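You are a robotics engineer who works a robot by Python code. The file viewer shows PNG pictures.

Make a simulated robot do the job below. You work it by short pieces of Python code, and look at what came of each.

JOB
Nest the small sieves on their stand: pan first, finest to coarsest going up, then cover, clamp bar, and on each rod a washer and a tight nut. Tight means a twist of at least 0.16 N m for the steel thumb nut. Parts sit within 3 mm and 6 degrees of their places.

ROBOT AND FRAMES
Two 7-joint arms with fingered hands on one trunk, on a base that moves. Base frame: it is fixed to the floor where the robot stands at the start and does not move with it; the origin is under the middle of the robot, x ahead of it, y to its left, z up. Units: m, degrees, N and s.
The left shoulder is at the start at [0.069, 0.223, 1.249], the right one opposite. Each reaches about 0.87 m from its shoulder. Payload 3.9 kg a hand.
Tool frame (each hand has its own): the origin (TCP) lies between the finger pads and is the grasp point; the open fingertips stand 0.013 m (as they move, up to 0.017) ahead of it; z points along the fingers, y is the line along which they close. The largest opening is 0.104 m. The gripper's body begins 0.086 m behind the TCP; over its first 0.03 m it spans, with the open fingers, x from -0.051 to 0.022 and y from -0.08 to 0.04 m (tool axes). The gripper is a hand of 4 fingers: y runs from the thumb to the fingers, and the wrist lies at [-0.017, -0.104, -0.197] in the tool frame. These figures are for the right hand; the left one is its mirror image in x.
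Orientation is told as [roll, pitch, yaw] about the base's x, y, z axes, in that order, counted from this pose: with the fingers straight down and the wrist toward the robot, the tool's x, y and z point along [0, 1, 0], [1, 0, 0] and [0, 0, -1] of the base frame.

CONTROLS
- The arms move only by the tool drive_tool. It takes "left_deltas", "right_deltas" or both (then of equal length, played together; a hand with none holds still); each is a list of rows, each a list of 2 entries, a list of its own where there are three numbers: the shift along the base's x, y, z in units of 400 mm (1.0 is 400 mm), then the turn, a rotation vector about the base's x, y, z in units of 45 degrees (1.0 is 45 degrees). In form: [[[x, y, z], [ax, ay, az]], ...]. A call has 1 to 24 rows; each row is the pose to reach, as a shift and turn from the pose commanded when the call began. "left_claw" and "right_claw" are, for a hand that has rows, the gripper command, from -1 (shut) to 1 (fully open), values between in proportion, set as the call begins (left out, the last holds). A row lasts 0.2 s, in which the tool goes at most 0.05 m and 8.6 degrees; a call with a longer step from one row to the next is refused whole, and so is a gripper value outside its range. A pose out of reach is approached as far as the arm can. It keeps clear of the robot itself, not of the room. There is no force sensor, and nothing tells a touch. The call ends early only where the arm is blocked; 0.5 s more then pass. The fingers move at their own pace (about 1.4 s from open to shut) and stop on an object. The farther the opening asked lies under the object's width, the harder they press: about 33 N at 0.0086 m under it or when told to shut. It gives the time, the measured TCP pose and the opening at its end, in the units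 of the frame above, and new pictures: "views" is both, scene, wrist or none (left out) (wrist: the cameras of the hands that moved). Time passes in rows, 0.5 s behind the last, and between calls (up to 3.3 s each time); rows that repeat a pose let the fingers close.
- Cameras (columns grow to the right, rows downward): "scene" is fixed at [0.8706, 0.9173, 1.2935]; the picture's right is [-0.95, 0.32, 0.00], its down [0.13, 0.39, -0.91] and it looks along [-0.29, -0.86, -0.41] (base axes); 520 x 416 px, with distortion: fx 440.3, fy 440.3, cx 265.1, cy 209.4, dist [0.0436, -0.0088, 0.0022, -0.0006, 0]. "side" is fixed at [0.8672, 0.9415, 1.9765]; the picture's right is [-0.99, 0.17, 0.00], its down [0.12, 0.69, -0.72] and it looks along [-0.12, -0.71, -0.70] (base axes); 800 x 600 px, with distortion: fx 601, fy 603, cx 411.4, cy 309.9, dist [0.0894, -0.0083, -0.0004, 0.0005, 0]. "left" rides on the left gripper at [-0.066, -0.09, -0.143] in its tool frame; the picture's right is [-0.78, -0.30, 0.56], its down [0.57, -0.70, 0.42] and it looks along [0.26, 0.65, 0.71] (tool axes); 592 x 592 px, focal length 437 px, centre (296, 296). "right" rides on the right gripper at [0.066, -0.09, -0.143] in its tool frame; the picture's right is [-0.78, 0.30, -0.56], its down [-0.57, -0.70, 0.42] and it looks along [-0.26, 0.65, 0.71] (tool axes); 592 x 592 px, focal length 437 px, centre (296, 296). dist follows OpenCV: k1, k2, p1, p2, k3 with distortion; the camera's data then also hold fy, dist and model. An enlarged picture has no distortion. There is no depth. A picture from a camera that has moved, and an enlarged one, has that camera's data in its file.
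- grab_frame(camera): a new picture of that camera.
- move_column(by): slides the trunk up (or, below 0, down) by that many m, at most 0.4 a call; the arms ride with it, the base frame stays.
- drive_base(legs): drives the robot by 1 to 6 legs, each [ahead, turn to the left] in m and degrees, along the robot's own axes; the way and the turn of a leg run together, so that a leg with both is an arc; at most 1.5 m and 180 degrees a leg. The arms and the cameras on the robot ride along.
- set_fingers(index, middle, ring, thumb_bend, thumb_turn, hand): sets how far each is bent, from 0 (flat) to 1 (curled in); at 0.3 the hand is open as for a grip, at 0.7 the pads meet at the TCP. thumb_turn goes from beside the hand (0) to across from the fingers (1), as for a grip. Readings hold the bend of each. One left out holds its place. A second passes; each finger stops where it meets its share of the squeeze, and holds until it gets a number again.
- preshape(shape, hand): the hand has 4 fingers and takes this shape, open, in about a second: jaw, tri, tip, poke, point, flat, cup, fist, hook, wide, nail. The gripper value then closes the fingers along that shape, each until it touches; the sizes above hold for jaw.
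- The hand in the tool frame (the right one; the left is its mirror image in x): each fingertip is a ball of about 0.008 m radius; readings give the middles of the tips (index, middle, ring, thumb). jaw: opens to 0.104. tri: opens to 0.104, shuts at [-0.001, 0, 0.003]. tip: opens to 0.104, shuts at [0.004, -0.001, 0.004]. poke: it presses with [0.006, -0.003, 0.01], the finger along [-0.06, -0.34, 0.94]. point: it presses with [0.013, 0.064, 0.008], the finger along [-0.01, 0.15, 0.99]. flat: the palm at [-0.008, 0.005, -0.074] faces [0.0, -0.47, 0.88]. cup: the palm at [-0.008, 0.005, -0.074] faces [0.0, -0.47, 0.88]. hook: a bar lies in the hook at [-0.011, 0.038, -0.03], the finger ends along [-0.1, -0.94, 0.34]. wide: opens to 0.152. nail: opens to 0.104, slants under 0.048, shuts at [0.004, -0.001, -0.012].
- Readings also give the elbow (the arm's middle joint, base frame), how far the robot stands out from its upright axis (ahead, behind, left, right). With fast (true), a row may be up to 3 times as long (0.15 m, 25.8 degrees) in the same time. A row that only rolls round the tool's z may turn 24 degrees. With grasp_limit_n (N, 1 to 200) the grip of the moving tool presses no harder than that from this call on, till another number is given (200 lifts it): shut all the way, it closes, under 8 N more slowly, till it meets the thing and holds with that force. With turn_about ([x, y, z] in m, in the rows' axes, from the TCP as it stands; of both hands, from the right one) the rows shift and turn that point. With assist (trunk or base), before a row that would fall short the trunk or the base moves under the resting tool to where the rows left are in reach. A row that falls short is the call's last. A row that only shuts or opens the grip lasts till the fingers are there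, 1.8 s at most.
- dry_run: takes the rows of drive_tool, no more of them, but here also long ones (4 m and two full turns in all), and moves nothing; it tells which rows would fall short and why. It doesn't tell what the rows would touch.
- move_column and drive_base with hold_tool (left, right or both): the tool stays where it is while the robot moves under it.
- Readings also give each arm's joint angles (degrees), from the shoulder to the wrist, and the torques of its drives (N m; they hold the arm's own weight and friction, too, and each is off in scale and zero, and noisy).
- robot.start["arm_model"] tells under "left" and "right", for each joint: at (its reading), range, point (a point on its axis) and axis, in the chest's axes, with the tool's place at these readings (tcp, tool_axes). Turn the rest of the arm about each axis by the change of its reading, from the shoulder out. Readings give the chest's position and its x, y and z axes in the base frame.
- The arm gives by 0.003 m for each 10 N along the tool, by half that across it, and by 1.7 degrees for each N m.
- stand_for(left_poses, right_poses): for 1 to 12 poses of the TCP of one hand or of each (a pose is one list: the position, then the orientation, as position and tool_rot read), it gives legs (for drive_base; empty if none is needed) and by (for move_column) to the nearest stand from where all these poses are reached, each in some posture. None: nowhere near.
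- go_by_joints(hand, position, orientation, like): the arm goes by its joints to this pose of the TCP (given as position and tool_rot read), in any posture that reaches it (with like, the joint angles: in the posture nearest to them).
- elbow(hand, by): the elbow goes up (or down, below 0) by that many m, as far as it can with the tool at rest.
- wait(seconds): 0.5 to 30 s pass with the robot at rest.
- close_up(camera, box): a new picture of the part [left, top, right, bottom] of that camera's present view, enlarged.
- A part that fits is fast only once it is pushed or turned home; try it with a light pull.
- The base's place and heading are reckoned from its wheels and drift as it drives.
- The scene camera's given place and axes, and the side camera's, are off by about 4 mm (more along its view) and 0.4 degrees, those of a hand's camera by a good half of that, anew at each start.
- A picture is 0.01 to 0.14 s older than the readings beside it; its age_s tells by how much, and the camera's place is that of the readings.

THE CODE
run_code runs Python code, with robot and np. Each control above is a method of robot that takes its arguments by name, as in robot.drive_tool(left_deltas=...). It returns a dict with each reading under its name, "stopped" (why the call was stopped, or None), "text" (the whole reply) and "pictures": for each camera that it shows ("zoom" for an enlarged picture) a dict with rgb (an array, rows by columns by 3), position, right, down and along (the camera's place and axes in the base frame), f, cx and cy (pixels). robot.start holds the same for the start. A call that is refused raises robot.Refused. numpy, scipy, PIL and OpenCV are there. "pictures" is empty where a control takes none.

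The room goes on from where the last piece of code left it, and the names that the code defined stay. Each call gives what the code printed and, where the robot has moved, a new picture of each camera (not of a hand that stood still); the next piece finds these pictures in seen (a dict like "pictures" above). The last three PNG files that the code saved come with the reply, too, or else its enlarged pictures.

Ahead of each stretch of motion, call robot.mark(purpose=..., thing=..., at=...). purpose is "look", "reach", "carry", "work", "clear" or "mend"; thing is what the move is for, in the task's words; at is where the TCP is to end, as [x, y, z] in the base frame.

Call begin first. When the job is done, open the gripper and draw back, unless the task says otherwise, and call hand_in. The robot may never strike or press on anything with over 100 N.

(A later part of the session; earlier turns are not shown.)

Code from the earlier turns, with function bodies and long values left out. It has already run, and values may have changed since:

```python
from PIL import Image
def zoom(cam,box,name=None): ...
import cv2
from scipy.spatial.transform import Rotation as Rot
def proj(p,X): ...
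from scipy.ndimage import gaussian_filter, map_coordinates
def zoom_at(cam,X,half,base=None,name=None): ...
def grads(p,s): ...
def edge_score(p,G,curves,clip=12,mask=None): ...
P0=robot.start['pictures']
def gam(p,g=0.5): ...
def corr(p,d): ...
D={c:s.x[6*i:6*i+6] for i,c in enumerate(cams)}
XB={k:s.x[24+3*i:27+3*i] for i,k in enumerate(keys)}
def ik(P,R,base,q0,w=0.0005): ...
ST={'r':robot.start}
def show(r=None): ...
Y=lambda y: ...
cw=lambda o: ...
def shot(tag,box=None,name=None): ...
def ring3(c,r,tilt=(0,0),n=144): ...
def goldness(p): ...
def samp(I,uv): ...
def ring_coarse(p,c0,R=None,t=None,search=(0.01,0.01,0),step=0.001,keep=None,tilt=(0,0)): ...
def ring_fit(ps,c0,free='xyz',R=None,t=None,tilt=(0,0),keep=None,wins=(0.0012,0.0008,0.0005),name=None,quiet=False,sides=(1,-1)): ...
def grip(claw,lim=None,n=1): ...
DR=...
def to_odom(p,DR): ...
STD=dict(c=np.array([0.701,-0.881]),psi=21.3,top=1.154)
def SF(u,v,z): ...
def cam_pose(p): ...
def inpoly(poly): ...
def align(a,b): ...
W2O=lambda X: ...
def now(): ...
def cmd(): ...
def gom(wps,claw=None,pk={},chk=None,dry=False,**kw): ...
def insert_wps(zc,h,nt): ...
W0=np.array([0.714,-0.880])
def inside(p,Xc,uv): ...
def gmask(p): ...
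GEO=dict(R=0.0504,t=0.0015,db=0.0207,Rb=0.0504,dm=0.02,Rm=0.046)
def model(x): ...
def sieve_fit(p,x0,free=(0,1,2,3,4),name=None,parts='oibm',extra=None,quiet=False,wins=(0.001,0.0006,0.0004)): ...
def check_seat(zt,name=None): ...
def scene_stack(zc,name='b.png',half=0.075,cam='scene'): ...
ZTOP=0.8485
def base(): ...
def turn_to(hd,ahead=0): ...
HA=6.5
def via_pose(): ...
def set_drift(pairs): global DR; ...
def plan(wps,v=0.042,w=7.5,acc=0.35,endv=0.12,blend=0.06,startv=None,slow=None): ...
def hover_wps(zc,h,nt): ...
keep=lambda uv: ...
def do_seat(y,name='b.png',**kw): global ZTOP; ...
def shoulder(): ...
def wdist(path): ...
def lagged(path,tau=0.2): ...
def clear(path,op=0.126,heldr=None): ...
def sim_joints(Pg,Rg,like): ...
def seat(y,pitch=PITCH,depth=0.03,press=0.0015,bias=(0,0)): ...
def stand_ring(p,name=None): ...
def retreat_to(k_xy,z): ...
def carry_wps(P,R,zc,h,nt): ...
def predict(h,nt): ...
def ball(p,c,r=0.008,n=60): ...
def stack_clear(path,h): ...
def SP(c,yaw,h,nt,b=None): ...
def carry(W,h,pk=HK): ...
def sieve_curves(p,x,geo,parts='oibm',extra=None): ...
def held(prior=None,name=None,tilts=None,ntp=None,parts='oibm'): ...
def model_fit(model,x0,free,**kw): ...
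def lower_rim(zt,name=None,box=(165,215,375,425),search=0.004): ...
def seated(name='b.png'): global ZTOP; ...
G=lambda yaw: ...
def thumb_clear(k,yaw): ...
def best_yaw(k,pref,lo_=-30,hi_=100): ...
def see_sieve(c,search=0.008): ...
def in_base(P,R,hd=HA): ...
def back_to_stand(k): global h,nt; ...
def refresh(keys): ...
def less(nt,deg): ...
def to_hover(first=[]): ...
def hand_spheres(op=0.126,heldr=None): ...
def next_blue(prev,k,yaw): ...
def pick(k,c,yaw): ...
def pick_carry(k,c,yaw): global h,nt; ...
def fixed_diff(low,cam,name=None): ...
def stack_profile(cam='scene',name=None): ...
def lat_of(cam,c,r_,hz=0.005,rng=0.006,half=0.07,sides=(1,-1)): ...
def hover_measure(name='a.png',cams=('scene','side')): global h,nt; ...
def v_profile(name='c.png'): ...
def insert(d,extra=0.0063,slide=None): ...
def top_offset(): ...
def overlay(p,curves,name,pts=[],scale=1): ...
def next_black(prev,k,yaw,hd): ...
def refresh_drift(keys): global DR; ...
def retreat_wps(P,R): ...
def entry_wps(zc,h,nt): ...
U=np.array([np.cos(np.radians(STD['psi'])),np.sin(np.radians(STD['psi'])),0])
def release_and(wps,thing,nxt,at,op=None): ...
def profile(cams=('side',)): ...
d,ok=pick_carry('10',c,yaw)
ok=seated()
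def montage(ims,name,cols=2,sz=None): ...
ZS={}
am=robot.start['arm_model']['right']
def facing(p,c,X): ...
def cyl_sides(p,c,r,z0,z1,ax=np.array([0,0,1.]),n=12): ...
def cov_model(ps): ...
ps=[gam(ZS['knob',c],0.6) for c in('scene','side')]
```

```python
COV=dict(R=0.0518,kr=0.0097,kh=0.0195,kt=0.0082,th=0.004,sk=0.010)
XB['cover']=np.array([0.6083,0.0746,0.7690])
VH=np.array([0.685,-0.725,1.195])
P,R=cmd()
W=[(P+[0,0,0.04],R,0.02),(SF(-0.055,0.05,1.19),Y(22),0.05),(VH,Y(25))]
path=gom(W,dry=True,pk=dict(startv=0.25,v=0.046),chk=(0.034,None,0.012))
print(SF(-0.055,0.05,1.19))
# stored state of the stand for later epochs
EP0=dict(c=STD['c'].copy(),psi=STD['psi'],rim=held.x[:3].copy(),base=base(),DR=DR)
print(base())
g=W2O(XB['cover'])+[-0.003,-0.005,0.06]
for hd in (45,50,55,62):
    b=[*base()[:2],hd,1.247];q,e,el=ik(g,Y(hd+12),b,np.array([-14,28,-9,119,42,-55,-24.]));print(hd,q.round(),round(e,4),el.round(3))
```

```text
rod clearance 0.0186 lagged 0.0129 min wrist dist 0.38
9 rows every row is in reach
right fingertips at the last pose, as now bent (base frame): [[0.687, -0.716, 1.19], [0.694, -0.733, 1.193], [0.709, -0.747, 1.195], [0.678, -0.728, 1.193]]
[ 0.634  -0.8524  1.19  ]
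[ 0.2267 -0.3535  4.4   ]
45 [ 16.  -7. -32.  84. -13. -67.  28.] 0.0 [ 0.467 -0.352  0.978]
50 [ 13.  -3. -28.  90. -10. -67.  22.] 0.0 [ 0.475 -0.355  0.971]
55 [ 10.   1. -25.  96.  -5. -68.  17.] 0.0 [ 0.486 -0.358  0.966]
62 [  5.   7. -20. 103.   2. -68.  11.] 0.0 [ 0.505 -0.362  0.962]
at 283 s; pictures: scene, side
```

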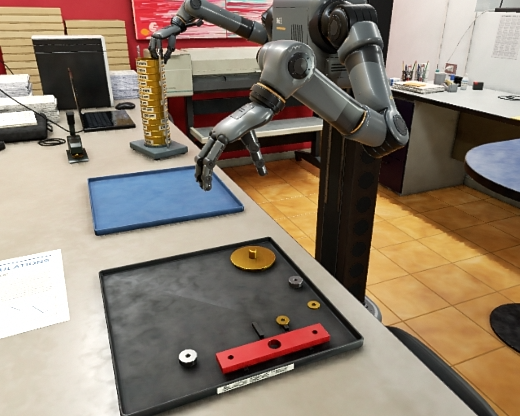

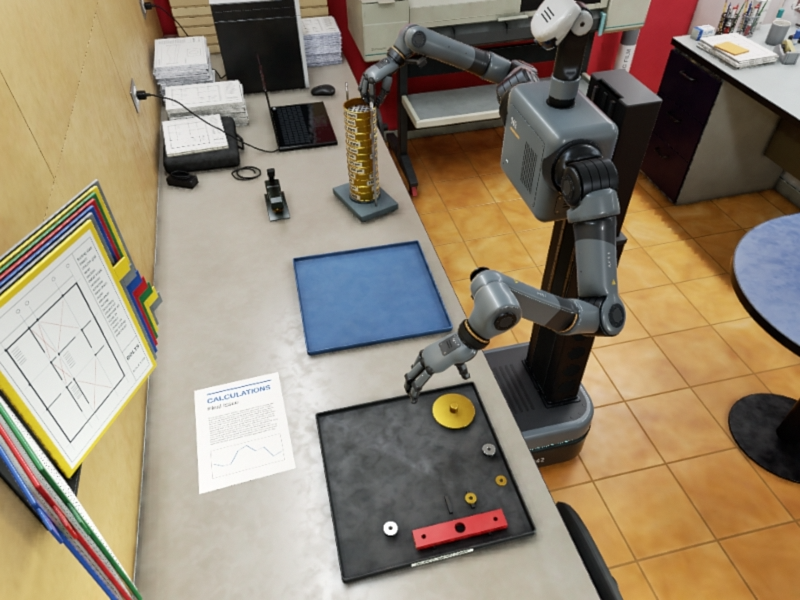

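```python
P,R=cmd()
g=W2O(XB['cover'])+[-0.003,-0.005,0.0]
W=[(P+[0,0,0.052],R,0.02),(SF(-0.06,0.04,1.195),Y(22),0.04),(VH,Y(25))]
release_and(W,'10 mm sieve','cover',g+[0,0,0.015]);show();print(ST['r']['right_fingertips'])
assert not ST['r'].get('stopped')
turn_to(55);show()
gom([(g+[0.02,-0.035,0.12],Y(67),0.05),(g+[0,0,0.062],Y(67))],claw=cw(0.05),pk=dict(v=0.048));show();print(ST['r']['right_fingertips'])
p=shot('cover',[120,150,420,450],'a.png')
```

```text
rod clearance 0.0239 lagged 0.0179 min wrist dist 0.38
opened 0.0338
t 287.2 pos [0.6861, -0.7263, 1.1987] rot [0.3, 0.0, 25.0] open 0.034 base [0.2267, -0.3535, 4.4] chest z 1.25
  q [-39.8, 84.5, 63.0, 126.3, 102.9, -73.5, 3.9] elbow [0.277, -0.8583, 1.2673] bend [0.56, 0.57, 0.57, 0.57, 1.0]
[[0.0093, 0.0253, 0.0041], [-0.0107, 0.0244, 0.0042], [-0.0325, 0.0244, -0.0004], [0.0, -0.0257, 0.0033]]
t 290.2 pos [0.8004, -0.2139, 1.1962] rot [0.2, 0.0, 77.9] open 0.034 base [0.2297, -0.3507, 57.3] chest z 1.25
  q [-39.7, 84.5, 62.9, 126.3, 102.9, -73.7, 3.9] elbow [0.6611, -0.6172, 1.2644] bend [0.56, 0.57, 0.57, 0.57, 1.0]
t 294.2 pos [0.6113, 0.0731, 0.8314] rot [-0.2, 0.2, 67.0] open 0.0494 base [0.2297, -0.3507, 57.3] chest z 1.2496
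  q [22.3, 33.5, -49.2, 101.7, 11.1, -63.9, 49.9] elbow [0.6389, -0.3723, 1.0253] bend [0.51, 0.5, 0.51, 0.51, 1.0]
[[0.01, 0.0316, 0.004], [-0.0108, 0.0332, 0.0043], [-0.0317, 0.032, -0.0003], [0.0003, -0.0339, 0.0033]]
at 294 s; pictures: scene, right, left, side, a.png
```

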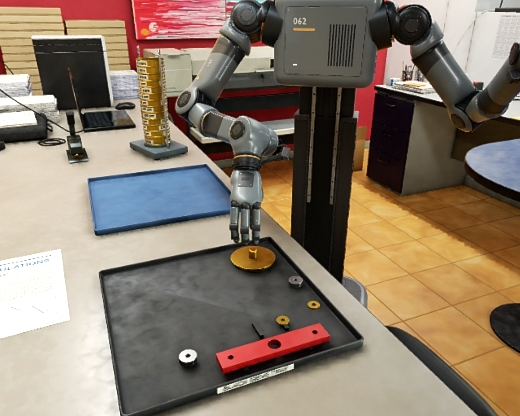

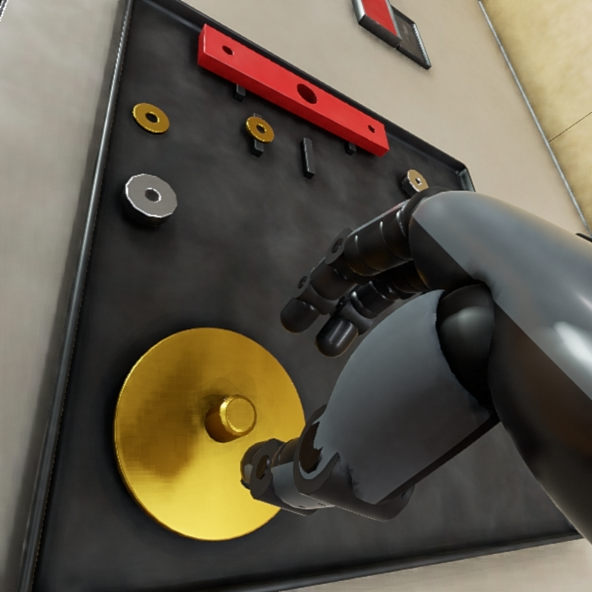

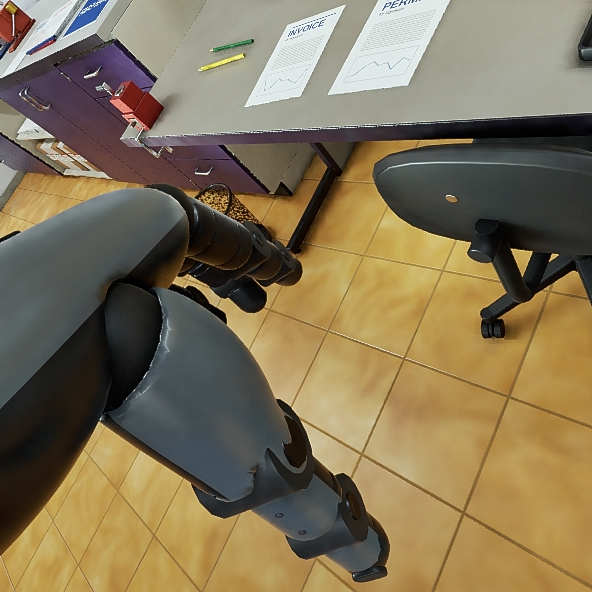

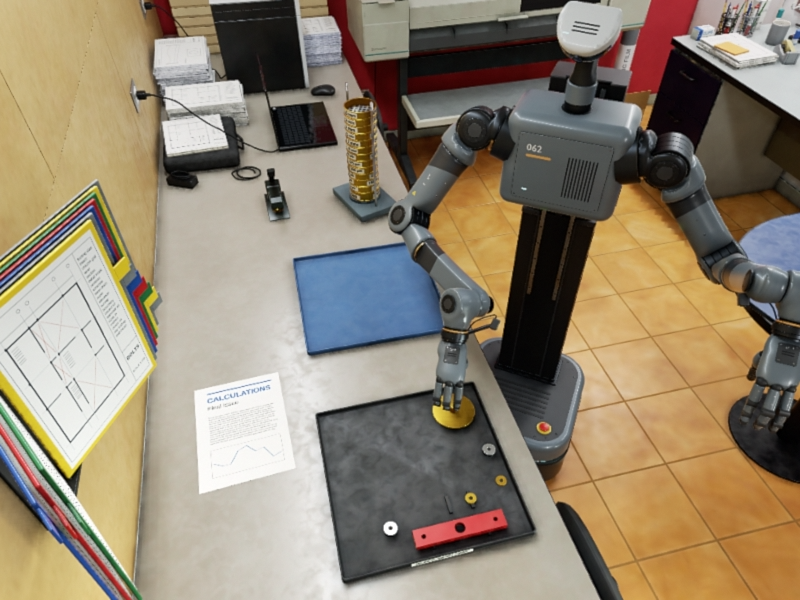

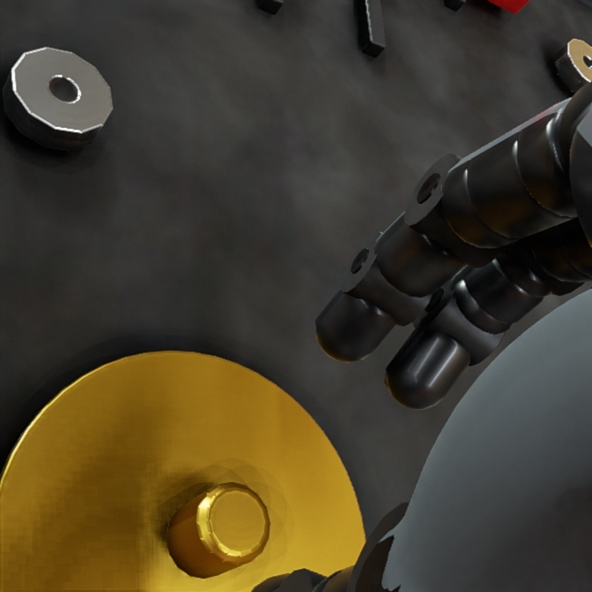

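```python
p=shot('cover',[95,315,335,555]);COVP=p
def cov1(p,keep=None,knob=True):
    gm=gaussian_filter(goldness(p).astype(float),1.0)
    def m(x):
        c=x[:3];tl=x[8:10] if len(x)>8 else (0,0);ax=Rot.from_rotvec([tl[0],tl[1],0]).apply([0,0,1]);M=[]
        X=ring3(c,x[3],tl);f=facing(p,c,X);Xi=ring3(c,x[3]-0.002,tl);gi=samp(gm,proj(p,Xi))>0.5
        M.append((p,X,lambda uv,X,k=(f<-0.05)&gi:k,True))
        X=ring3(c-ax*x[4],x[3],tl);M.append((p,X,lambda uv,X,k=(f>0.1)&gi:k,True))
        if knob:
            X=ring3(c,x[5],tl,n=48);f2=facing(p,c,X);g2=samp(gm,proj(p,X))>0.5;M.append((p,X,lambda uv,X,k=(f2>0.1)&g2:k,True))
            for X in cyl_sides(p,c,x[5],0.002,x[6]-0.004,ax):M.append((p,X,lambda uv,X:samp(gm,uv)>0.5,False))
        return M
    return m
Gd=grads(p,1.5)
best=max(((edge_score(p,Gd,[ring3(g+[a,b,0],0.0518)]),a,b) for a in np.arange(-0.014,0.0141,0.001) for b in np.arange(-0.014,0.0141,0.001)));print(best)
x0=np.r_[g+[best[1],best[2],0],0.0518,0.003,0.0097,0.0195,0.0082]
x=model_fit(cov1(p),x0,[0,1,2,4],wins=(0.0015,0.001,0.0005),names=['a.png'])
x2=model_fit(cov1(p),np.r_[x[:2],0.7675,x[3:]],[0,1,3,4,5],wins=(0.0015,0.001,0.0005),names=['b.png'])
print(g,now()[0],cmd()[0])
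zoom('right',[110,90,200,240],'c.png');
```

```text
(np.float64(0.8115749718800406), np.float64(-1.214306433183765e-17), np.float64(-0.0020000000000000104))
fit [ 0.6123  0.0698  0.7682  0.0518 -0.0004  0.0097  0.0195  0.0082] inl 142/154 rms 0.085
fit [ 0.6127  0.07    0.7675  0.052  -0.0001  0.0099  0.0195  0.0082] inl 151/155 rms 0.086
[0.6124 0.0717 0.769 ] [0.6134 0.0726 0.831 ] [0.6124 0.0717 0.8311]
at 294 s; pictures: scene, side, a.png, b.png, c.png
```

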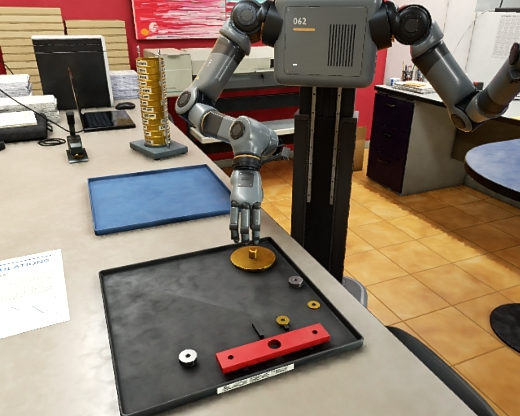

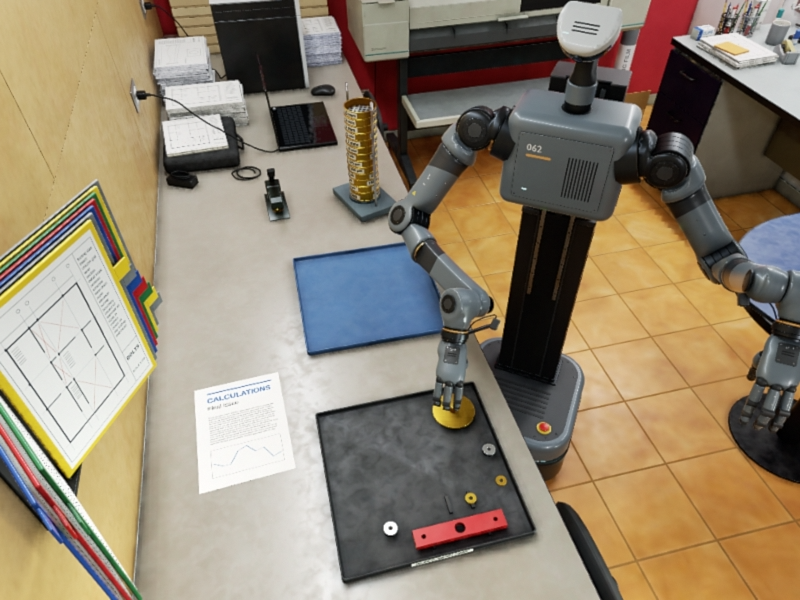

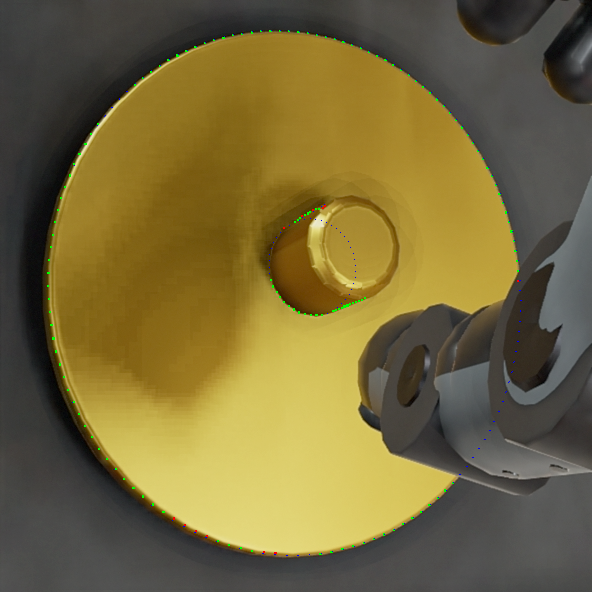

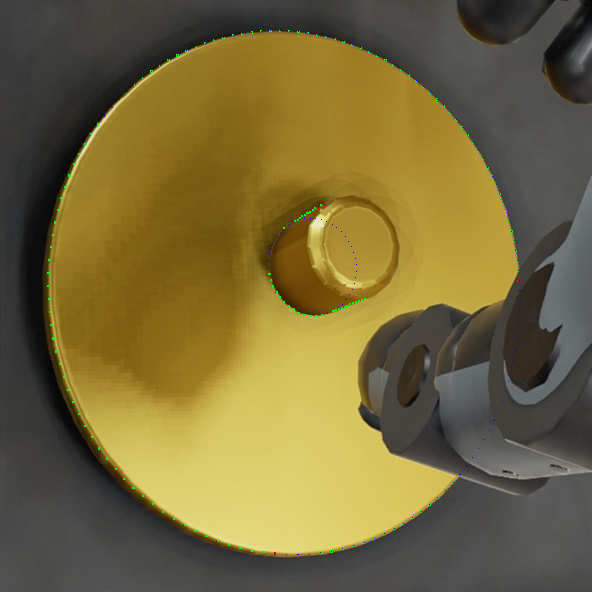

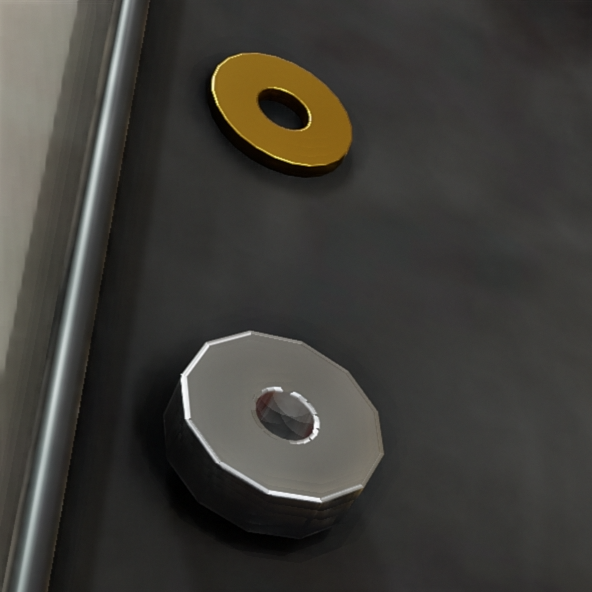

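```python
TRAYA=dict(full=shot('trayA'),wn=shot('wn',[110,90,200,240]),bar=shot('bar',[185,5,405,225]),cover=x2[:3].copy(),tool=now())
c=np.array([0.6125,0.0699,0.7679]);HC=np.array([-0.0029,0.0,0.0125])
off=0.5*(cmd()[0]-now()[0])
gp=c-Y(67)@HC+off;print(gp)
gom([(gp+[0,0,0.026],Y(67),0.008),(gp,Y(67))],pk=dict(v=0.02))
r=grip(-1,25,n=3);show();print(r['right_fingertips'])
p=shot('heldcover',[140,190,420,470],'a.png')
```

```text
[0.6094 0.0706 0.7805]
t 298.1 pos [0.6115, 0.0711, 0.7804] rot [0.4, -0.3, 67.0] open 0.0092 base [0.2297, -0.3507, 57.3] chest z 1.2505
  q [20.0, 30.9, -51.1, 94.2, 6.7, -56.1, 51.3] elbow [0.6212, -0.378, 1.0147] bend [0.66, 0.69, 0.71, 0.63, 1.0]
[[0.0077, 0.0126, 0.0045], [-0.0115, 0.0082, 0.0037], [-0.03, 0.0038, 0.0005], [-0.0006, -0.0173, 0.0022]]
at 298 s; pictures: scene, right, side, a.png
```

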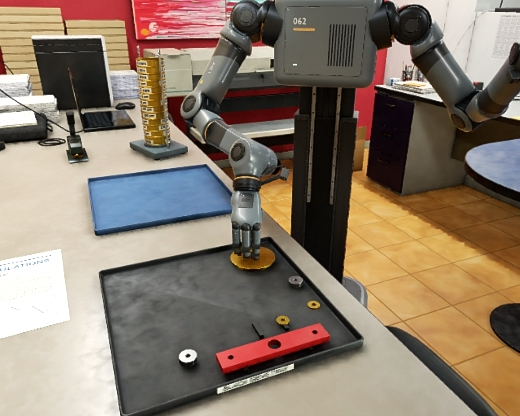

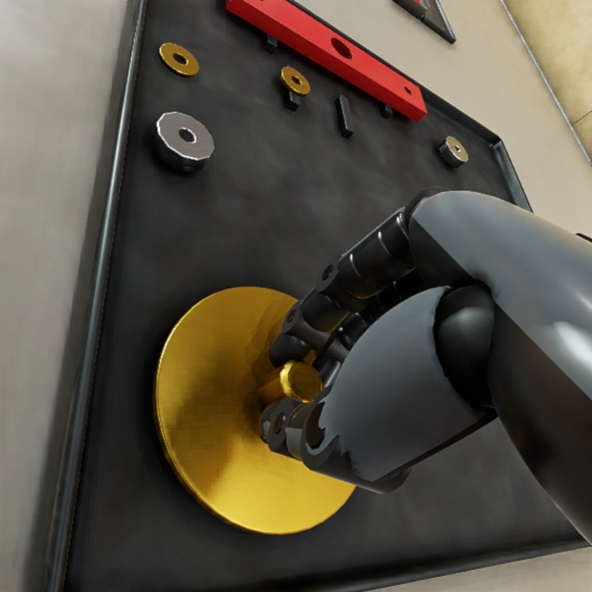

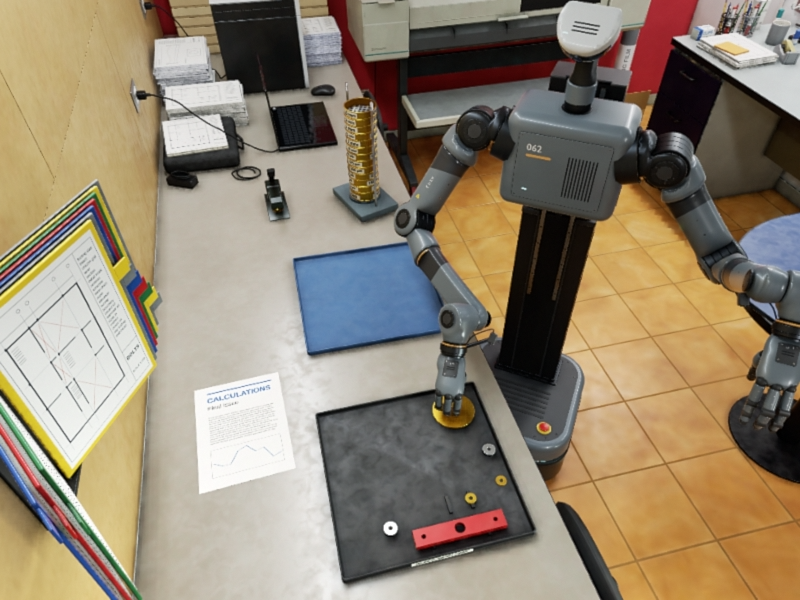

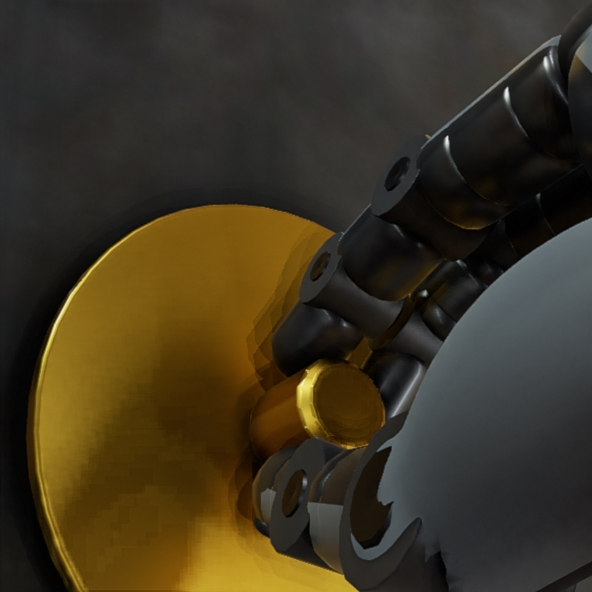

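```python
def cov2(p,bottom=True):
    gm=gaussian_filter(goldness(p).astype(float),1.0)
    def m(x):
        # x: centre of top(3), tilt(2), R far sil, R near top edge, depth bottom, R bottom, knob r, knob h, knob top r
        c=x[:3];tl=x[3:5];ax=Rot.from_rotvec([tl[0],tl[1],0]).apply([0,0,1]);M=[]
        X=ring3(c,x[5],tl);f=facing(p,c,X);Xi=ring3(c,x[5]-0.003,tl);gi=samp(gm,proj(p,Xi))>0.5;gi=gi&np.roll(gi,2)&np.roll(gi,-2)
        M.append((p,X,lambda uv,X,k=(f<0.1)&gi:k,True))
        if bottom:X=ring3(c-ax*x[7],x[8],tl);M.append((p,X,lambda uv,X,k=(f>0.45)&gi:k,True))
        X=ring3(c,x[9],tl,n=48);f2=facing(p,c,X);g2=samp(gm,proj(p,ring3(c,x[9]+0.0015,tl,n=48)))>0.5;M.append((p,X,lambda uv,X,k=(f2>0.1)&g2:k,True))
        for X in cyl_sides(p,c,x[9],0.002,x[10]-0.004,ax):M.append((p,X,lambda uv,X:samp(gm,uv)>0.3,False))
        X=ring3(c+ax*x[10],x[11],tl,n=48);M.append((p,X,None,True))
        return M
    return m
XC=np.r_[x2[:3],0,0,0.052,0.0515,0.0035,0.052,0.0099,0.0197,0.0078]
xa=model_fit(cov2(COVP),XC,[0,1,2,7,9,10,11],wins=(0.0008,0.0006,0.0004),names=['a.png'])
p=shot('heldcover',[135,275,405,545]);COVH=p
xb=model_fit(cov2(p),xa,[0,1,2],wins=(0.002,0.001,0.0005))
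xb=model_fit(cov2(p),xb,[0,1,2,3,4],wins=(0.0006,0.0004),names=['b.png']);print(np.degrees(xb[3:5]))
P,R=cam_pose(p);print(R.T@(xb[:3]-P))
```

```text
fit [0.6128 0.07   0.7674 0.     0.     0.052  0.0515 0.0042 0.052  0.0098 0.0192 0.0079] inl 193/198 rms 0.073
fit [0.6131 0.0704 0.7676 0.     0.     0.052  0.0515 0.0042 0.052  0.0098 0.0192 0.0079] inl 98/128 rms 0.121
fit [ 0.6127  0.0702  0.768  -0.0171  0.0098  0.052   0.0515  0.0042  0.052   0.0098  0.0192  0.0079] inl 120/131 rms 0.098
[-0.9776  0.5634]
[-0.0019  0.0002  0.0125]
at 298 s; pictures: a.png, b.png
```

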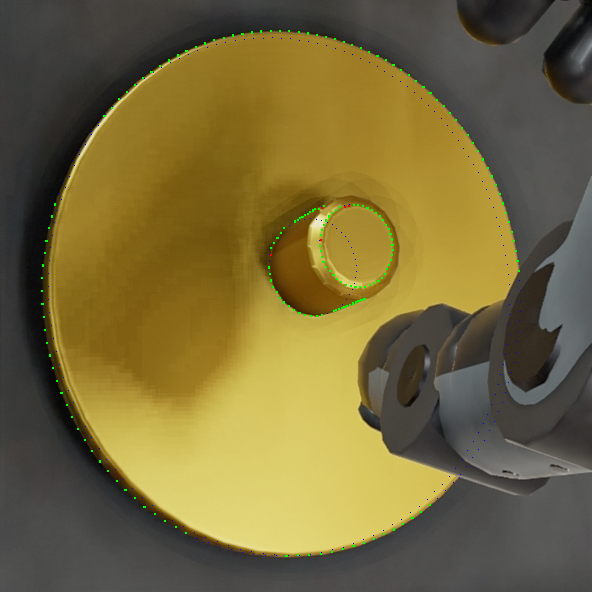

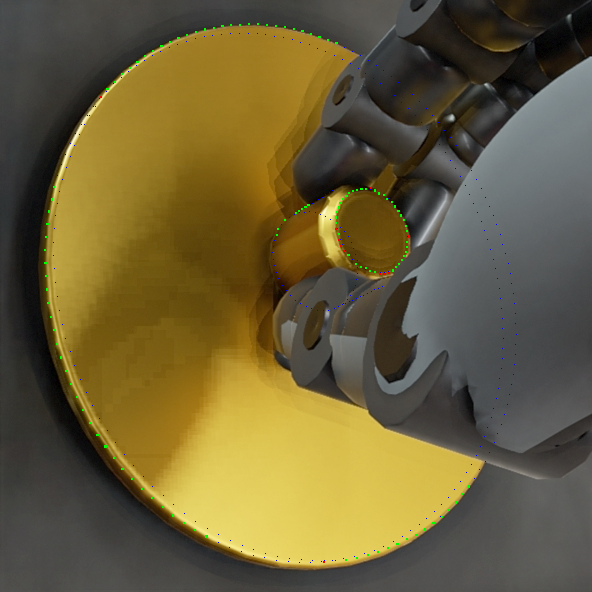

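```python
robot.mark(purpose='carry',thing='cover',at=list(map(float,SF(0,0,1.131))))
P,R=cmd()
VHc=VH+[0,0,0.003]
gom([(P+[0,0,0.075],R,0.04),in_base(VHc,Y(22))],pk=dict(startv=0.2,v=0.046));show();print(ST['r']['right_fingertips'])
assert not ST['r'].get('stopped') and ST['r']['right_opening']>0.006
p=shot('heldcover',[135,275,405,545],'a.png')
turn_to(HA);show();print(ST['r']['right_fingertips'])
p=shot('heldcover',[135,275,405,545],'b.png')
```

```text
t 301.8 pos [0.8074, -0.2335, 1.1988] rot [-0.2, 0.1, 72.6] open 0.0079 base [0.2297, -0.3507, 57.3] chest z 1.2506
  q [-8.7, 66.6, 46.7, 129.9, 87.3, -96.7, 8.7] elbow [0.678, -0.5691, 1.1561] bend [0.66, 0.69, 0.71, 0.64, 1.0]
[[0.0076, 0.0129, 0.0036], [-0.0115, 0.0082, 0.0037], [-0.03, 0.0038, 0.0005], [0.0014, -0.0148, 0.0015]]
t 304.9 pos [0.6776, -0.7374, 1.1976] rot [-0.2, 0.0, 20.5] open 0.0069 base [0.2269, -0.3495, 4.7] chest z 1.2506
  q [-8.7, 66.6, 46.6, 129.9, 87.3, -96.6, 8.8] elbow [0.3326, -0.8411, 1.1539] bend [0.66, 0.69, 0.71, 0.64, 1.0]
[[0.0074, 0.0119, 0.0039], [-0.0115, 0.0082, 0.0037], [-0.03, 0.0038, 0.0005], [0.0, -0.0152, 0.002]]
at 305 s; pictures: scene, right, left, side, a.png, b.png
```

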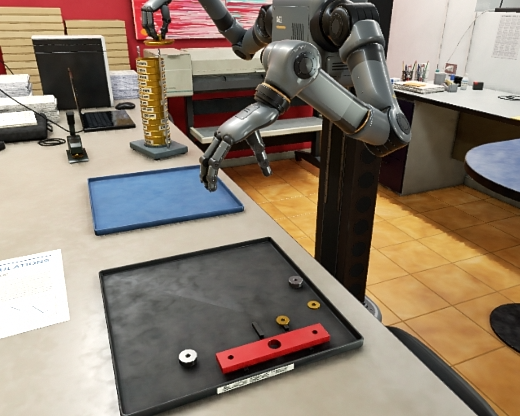

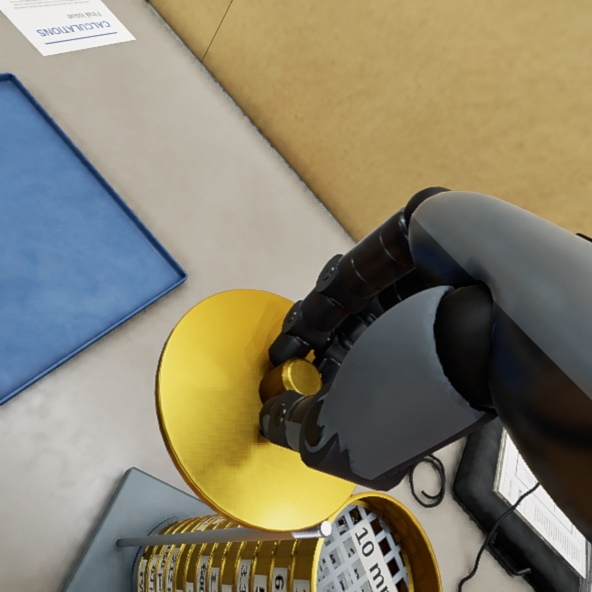

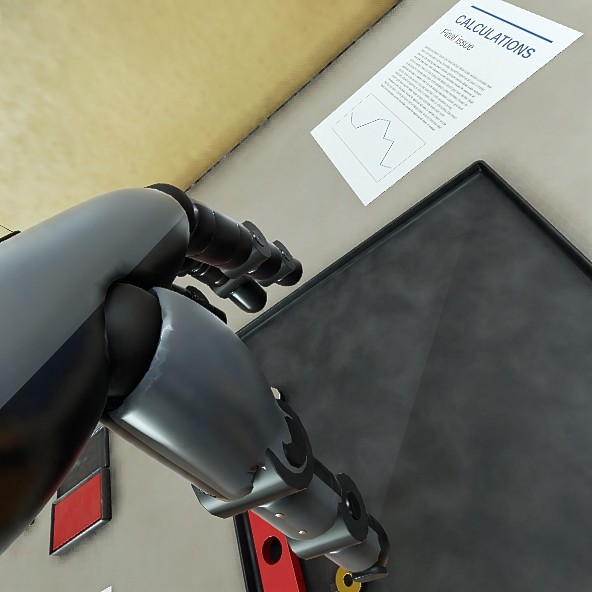

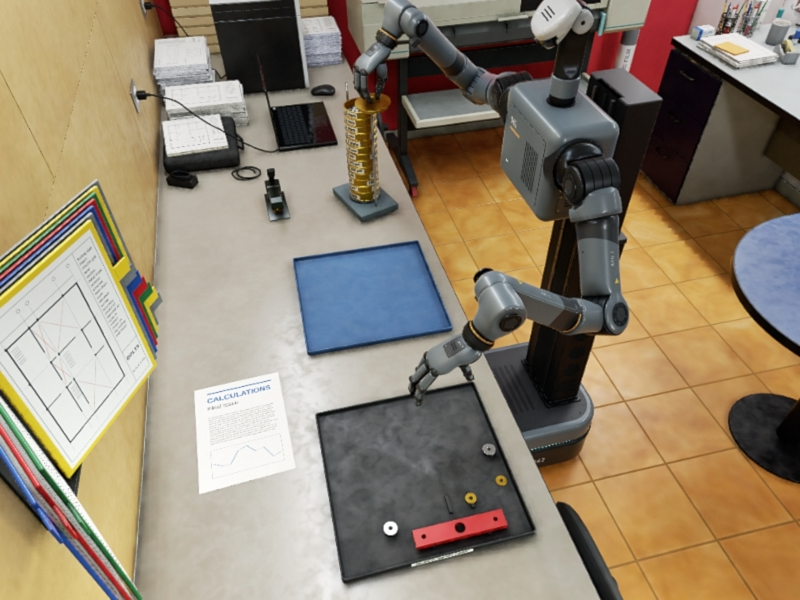

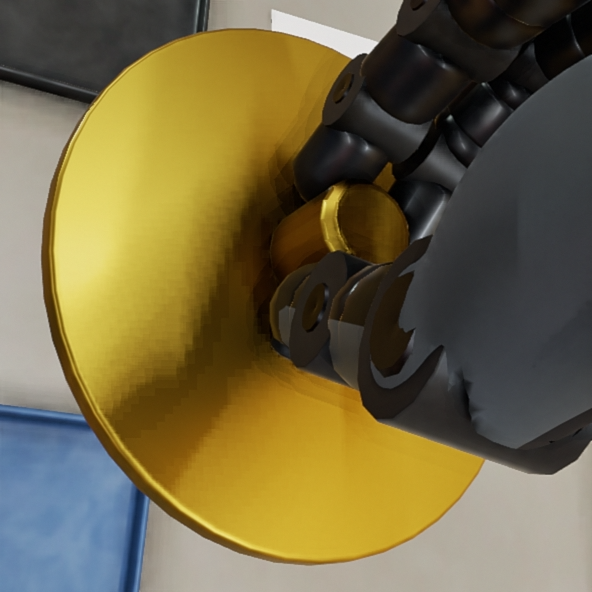

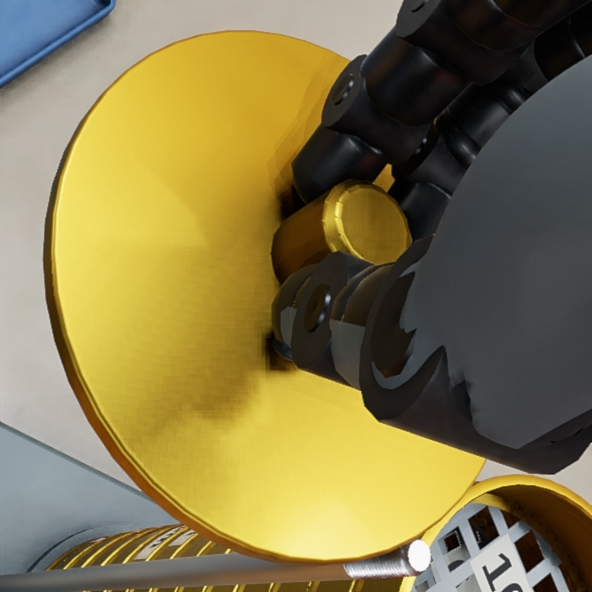

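```python
XCOV=xa.copy();hc_=np.array([-0.0019,0.0002,0.0125]);nc_=np.array([0,0,-1.])
def held_cover(name=None,tilts=(0,3,6,-3)):
    global hc_,nc_
    p=shot('heldcover',[135,275,405,545]);P,R=cam_pose(p);out=[]
    for a in tilts:
      for b in (0,-3,3):
        n=R@Rot.from_rotvec(np.radians([a,b,0])).apply(nc_);tl=Rot.from_matrix(align([0,0,1],n)).as_rotvec()[:2]
        x=np.r_[P+R@hc_,tl,XCOV[5:]]
        x=model_fit(cov2(p),x,[0,1,2],wins=(0.002,0.001),quiet=True);x=model_fit(cov2(p),x,[0,1,2,3,4],wins=(0.001,0.0006,0.0004),quiet=True);out.append((model_fit.inl,x))
    print([(o[0],np.degrees(o[1][3:5]).round(1).tolist()) for o in sorted(out,key=lambda t:-t[0])[:5]])
    x=model_fit(cov2(p),max(out,key=lambda t:t[0])[1],[0,1,2,3,4],wins=(0.0004,),names=[name] if name else None)
    n=Rot.from_rotvec([x[3],x[4],0]).apply([0,0,1]);hc_=R.T@(x[:3]-P);nc_=R.T@n;held_cover.x=x;held_cover.p=p;held_cover.n=n
    print('cover in tool',hc_,nc_,'tilt',np.degrees(x[3:5]).round(2));return x
x=held_cover('a.png')
p=shot('rim',[290,440,442,592])
hull=cv2.convexHull(proj(p,ring3(x[:3],0.054,x[3:5])).astype(np.float32))[:,0];ins=inpoly(hull);keep=lambda uv:~ins(uv)
c,s=ring_coarse(p,np.r_[EP0['rim'][:2],1.1125],search=(0.012,0.012,0),step=0.001,keep=keep)
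y=ring_fit(p,c,'xy',keep=keep,t=GEO['t']);y=ring_fit(p,y[:3],'xy',keep=keep,t=GEO['t'],wins=(0.0005,0.0004),name='b.png');print(y[:3]-EP0['rim'])
zz=zoom_at('scene',np.r_[W0+[-0.02,0.14],1.17],0.08,corr(P0['scene'],D['scene']),'c.png')
```

```text
[(124, [-3.0, 3.7]), (123, [-3.6, 3.8]), (120, [-1.9, 5.2]), (119, [-3.2, 3.6]), (118, [-1.6, 5.3])]
fit [ 0.6783 -0.7402  1.1853 -0.0524  0.0645  0.052   0.0515  0.0042  0.052   0.0098  0.0192  0.0079] inl 124/131 rms 0.077
cover in tool [-0.0013 -0.0006  0.012 ] [ 0.021   0.0751 -0.997 ] tilt [-3.   3.7]
ring [ 0.7008 -0.8803  1.1125] R 0.05040 t 0.00143 tilt [0. 0.] inl 91/102 rms 0.103
ring [ 0.7008 -0.8803  1.1125] R 0.05040 t 0.00143 tilt [0. 0.] inl 96/101 rms 0.103
[-0.0034 -0.0032  0.0002]
at 305 s; pictures: a.png, b.png, c.png
```

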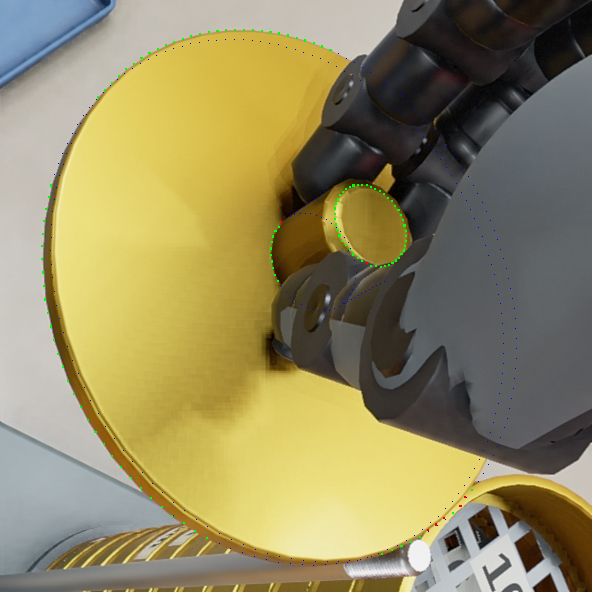

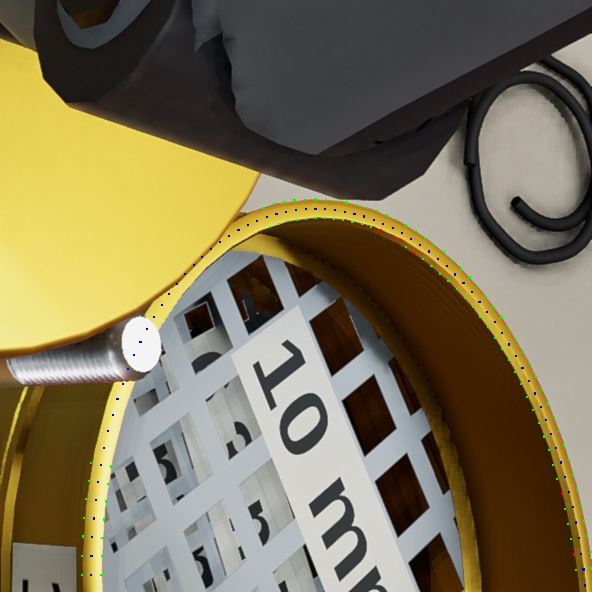

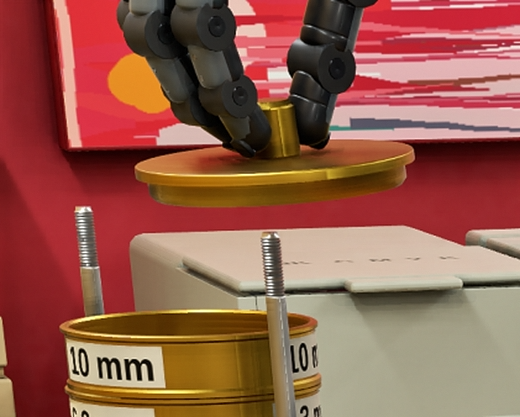

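```python
def fixz(cam,c,half):
    "enlargement of a fixed camera about the odometry-frame point c, its camera given in the odometry frame"
    z=to_odom(corr(zoom_at(cam,DR[0].T@(np.array(c)-[0.007,0,0.0]-DR[1]),half,corr(P0[cam],D[cam])),D[cam]),DR);z['rgb']=z['rgb'].copy();return z
def basis(z,c):
    v=c-z['position'];v/=np.linalg.norm(v);e1=np.cross([0,0,1.],v);e1/=np.linalg.norm(e1);return e1,np.cross(v,e1),v
def cov_fixed(z,c,tl,sk=(0.0478,0.011)):
    gm=gaussian_filter(goldness(z).astype(float),1.0);e1,e2,v=basis(z,c)
    def m(x):
        cc=c+e1*x[0]+e2*x[1];t=x[2:4];ax=Rot.from_rotvec([t[0],t[1],0]).apply([0,0,1]);M=[]
        X=ring3(cc,0.0518,t);f=facing(z,cc,X);a=np.abs((X-cc)@e1)
        M.append((z,X,lambda uv,X,k=(f<0)&(a>0.03):k,True));M.append((z,X,lambda uv,X,k=(f>0):k,True))
        X=ring3(cc-ax*x[5],x[4],t);M.append((z,X,lambda uv,X,k=(f>0.0):k,True))
        for X in cyl_sides(z,cc,x[4],-0.0055,-x[5]+0.002,ax,n=8):M.append((z,X,None,False))
        for X in cyl_sides(z,cc,0.052,-0.001,-0.003,ax,n=6):M.append((z,X,None,False))
        return M
    return m
cx=held_cover.x
for cam,nm in(('scene','a.png'),('side','b.png')):
    z=fixz(cam,cx[:3],0.055);m=cov_fixed(z,cx[:3],cx[3:5]);Gd=grads(z,1.5);e1,e2,v=basis(z,cx[:3]);x0=np.r_[0,0,cx[3:5],0.0478,0.011];cur=[q[1] for q in m(x0)][1:3]
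    s,a,b=max((edge_score(z,Gd,[X+e1*a+e2*b for X in cur],clip=6),a,b) for a in np.arange(-0.016,0.0,0.001) for b in np.arange(-0.004,0.012,0.0007));x0[:2]=a,b
    xf=model_fit(m,x0,[0,1,2,3,4,5] if cam=='scene' else [0,1,2,3],wins=(0.0015,0.001,0.0007),fs=0.15,names=[nm]);print(cam,np.degrees(xf[2:4]),e1,v)
```

```text
fit [-0.0052  0.0038 -0.0409  0.0639  0.0482  0.0112] inl 192/214 rms 0.108
scene [-2.342   3.6636] [ 0.9913 -0.1319  0.    ] [-0.1316 -0.9891 -0.0664]
fit [-0.0056  0.0013 -0.043   0.0555  0.0478  0.011 ] inl 161/202 rms 0.125
side [-2.4626  3.1775] [ 0.9918 -0.1275  0.    ] [-0.1155 -0.8985 -0.4235]
at 305 s; pictures: a.png, b.png
```

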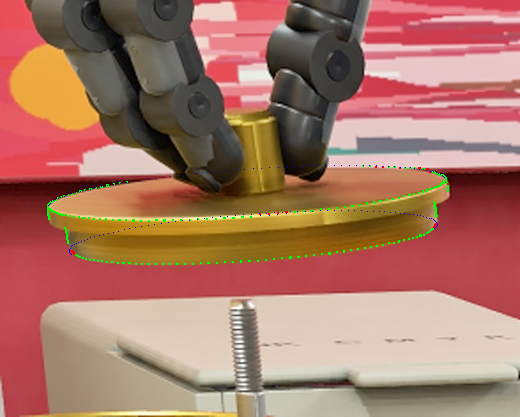

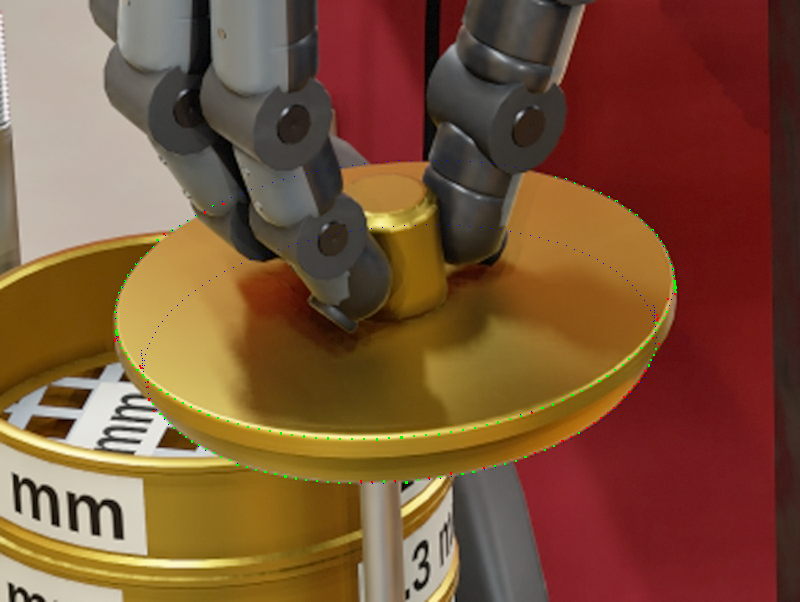

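```python
P,R=cam_pose(held_cover.p);tl=np.radians([-2.6,3.6]);nc_=R.T@Rot.from_rotvec([*tl,0]).apply([0,0,1])
rim=np.array([0.7015,-0.8798,1.1125]);STD['c']=rim[:2]-[0.0007,0.0017]
W=[SP(np.r_[rim[:2]+[-0.012,0.07],1.191],20,hc_,nc_,0.03),SP(np.r_[rim[:2],1.188],19,hc_,nc_,0.016),SP(np.r_[rim[:2],1.1345],19,hc_,nc_)]
st=cmd();path=plan([st]+W,v=0.03,startv=0.3,slow=(0.007,0.2),endv=0.3)
for pth in (path,lagged(path)):
    m=9
    for (p0,R0_),(p1,R1) in zip(([st]+pth)[:-1],pth):
        for t in (0,.5,1):
            cc=(p0+R0_@hc_)*(1-t)+(p1+R1@hc_)*t
            for v in(0.078,-0.078):m=min(m,max(np.linalg.norm(cc[:2]-SF(0,v,0)[:2])-0.056,cc[2]-0.0145-1.156))
    print(len(pth),m)
assert m>0.008
gom(W,pk=dict(v=0.03,startv=0.3,slow=(0.007,0.2),endv=0.3));show();print(ST['r']['right_fingertips'])
x=held_cover('a.png');cx=x
zz=zoom_at('scene',np.r_[W0,1.125],0.06,corr(P0['scene'],D['scene']),'c.png')
p=shot('rim',[135,275,405,545],'b.png')
```

```text
12 0.015007208526689846
15 0.011510149831844833
t 307.8 pos [0.701, -0.8797, 1.1453] rot [1.0, -4.1, 19.0] open 0.0079 base [0.2269, -0.3495, 4.7] chest z 1.2505
  q [-9.1, 61.3, 47.8, 107.2, 82.9, -92.5, -16.3] elbow [0.3261, -0.8338, 1.1311] bend [0.67, 0.69, 0.71, 0.63, 1.0]
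[[0.0074, 0.0119, 0.0039], [-0.0115, 0.0082, 0.0037], [-0.03, 0.0038, 0.0005], [0.0, -0.0152, 0.002]]
[(131, [1.1, -0.4]), (128, [1.7, 1.8]), (127, [1.7, 1.8]), (123, [1.7, 1.4]), (120, [0.4, -0.3])]
fit [ 0.7009 -0.8815  1.1329  0.0198 -0.0061  0.052   0.0515  0.0042  0.052   0.0098  0.0192  0.0079] inl 133/138 rms 0.105
cover in tool [-0.0015 -0.001   0.0122] [ 0.0023  0.0587 -0.9983] tilt [ 1.13 -0.35]
at 308 s; pictures: scene, right, side, a.png, c.png, b.png
```

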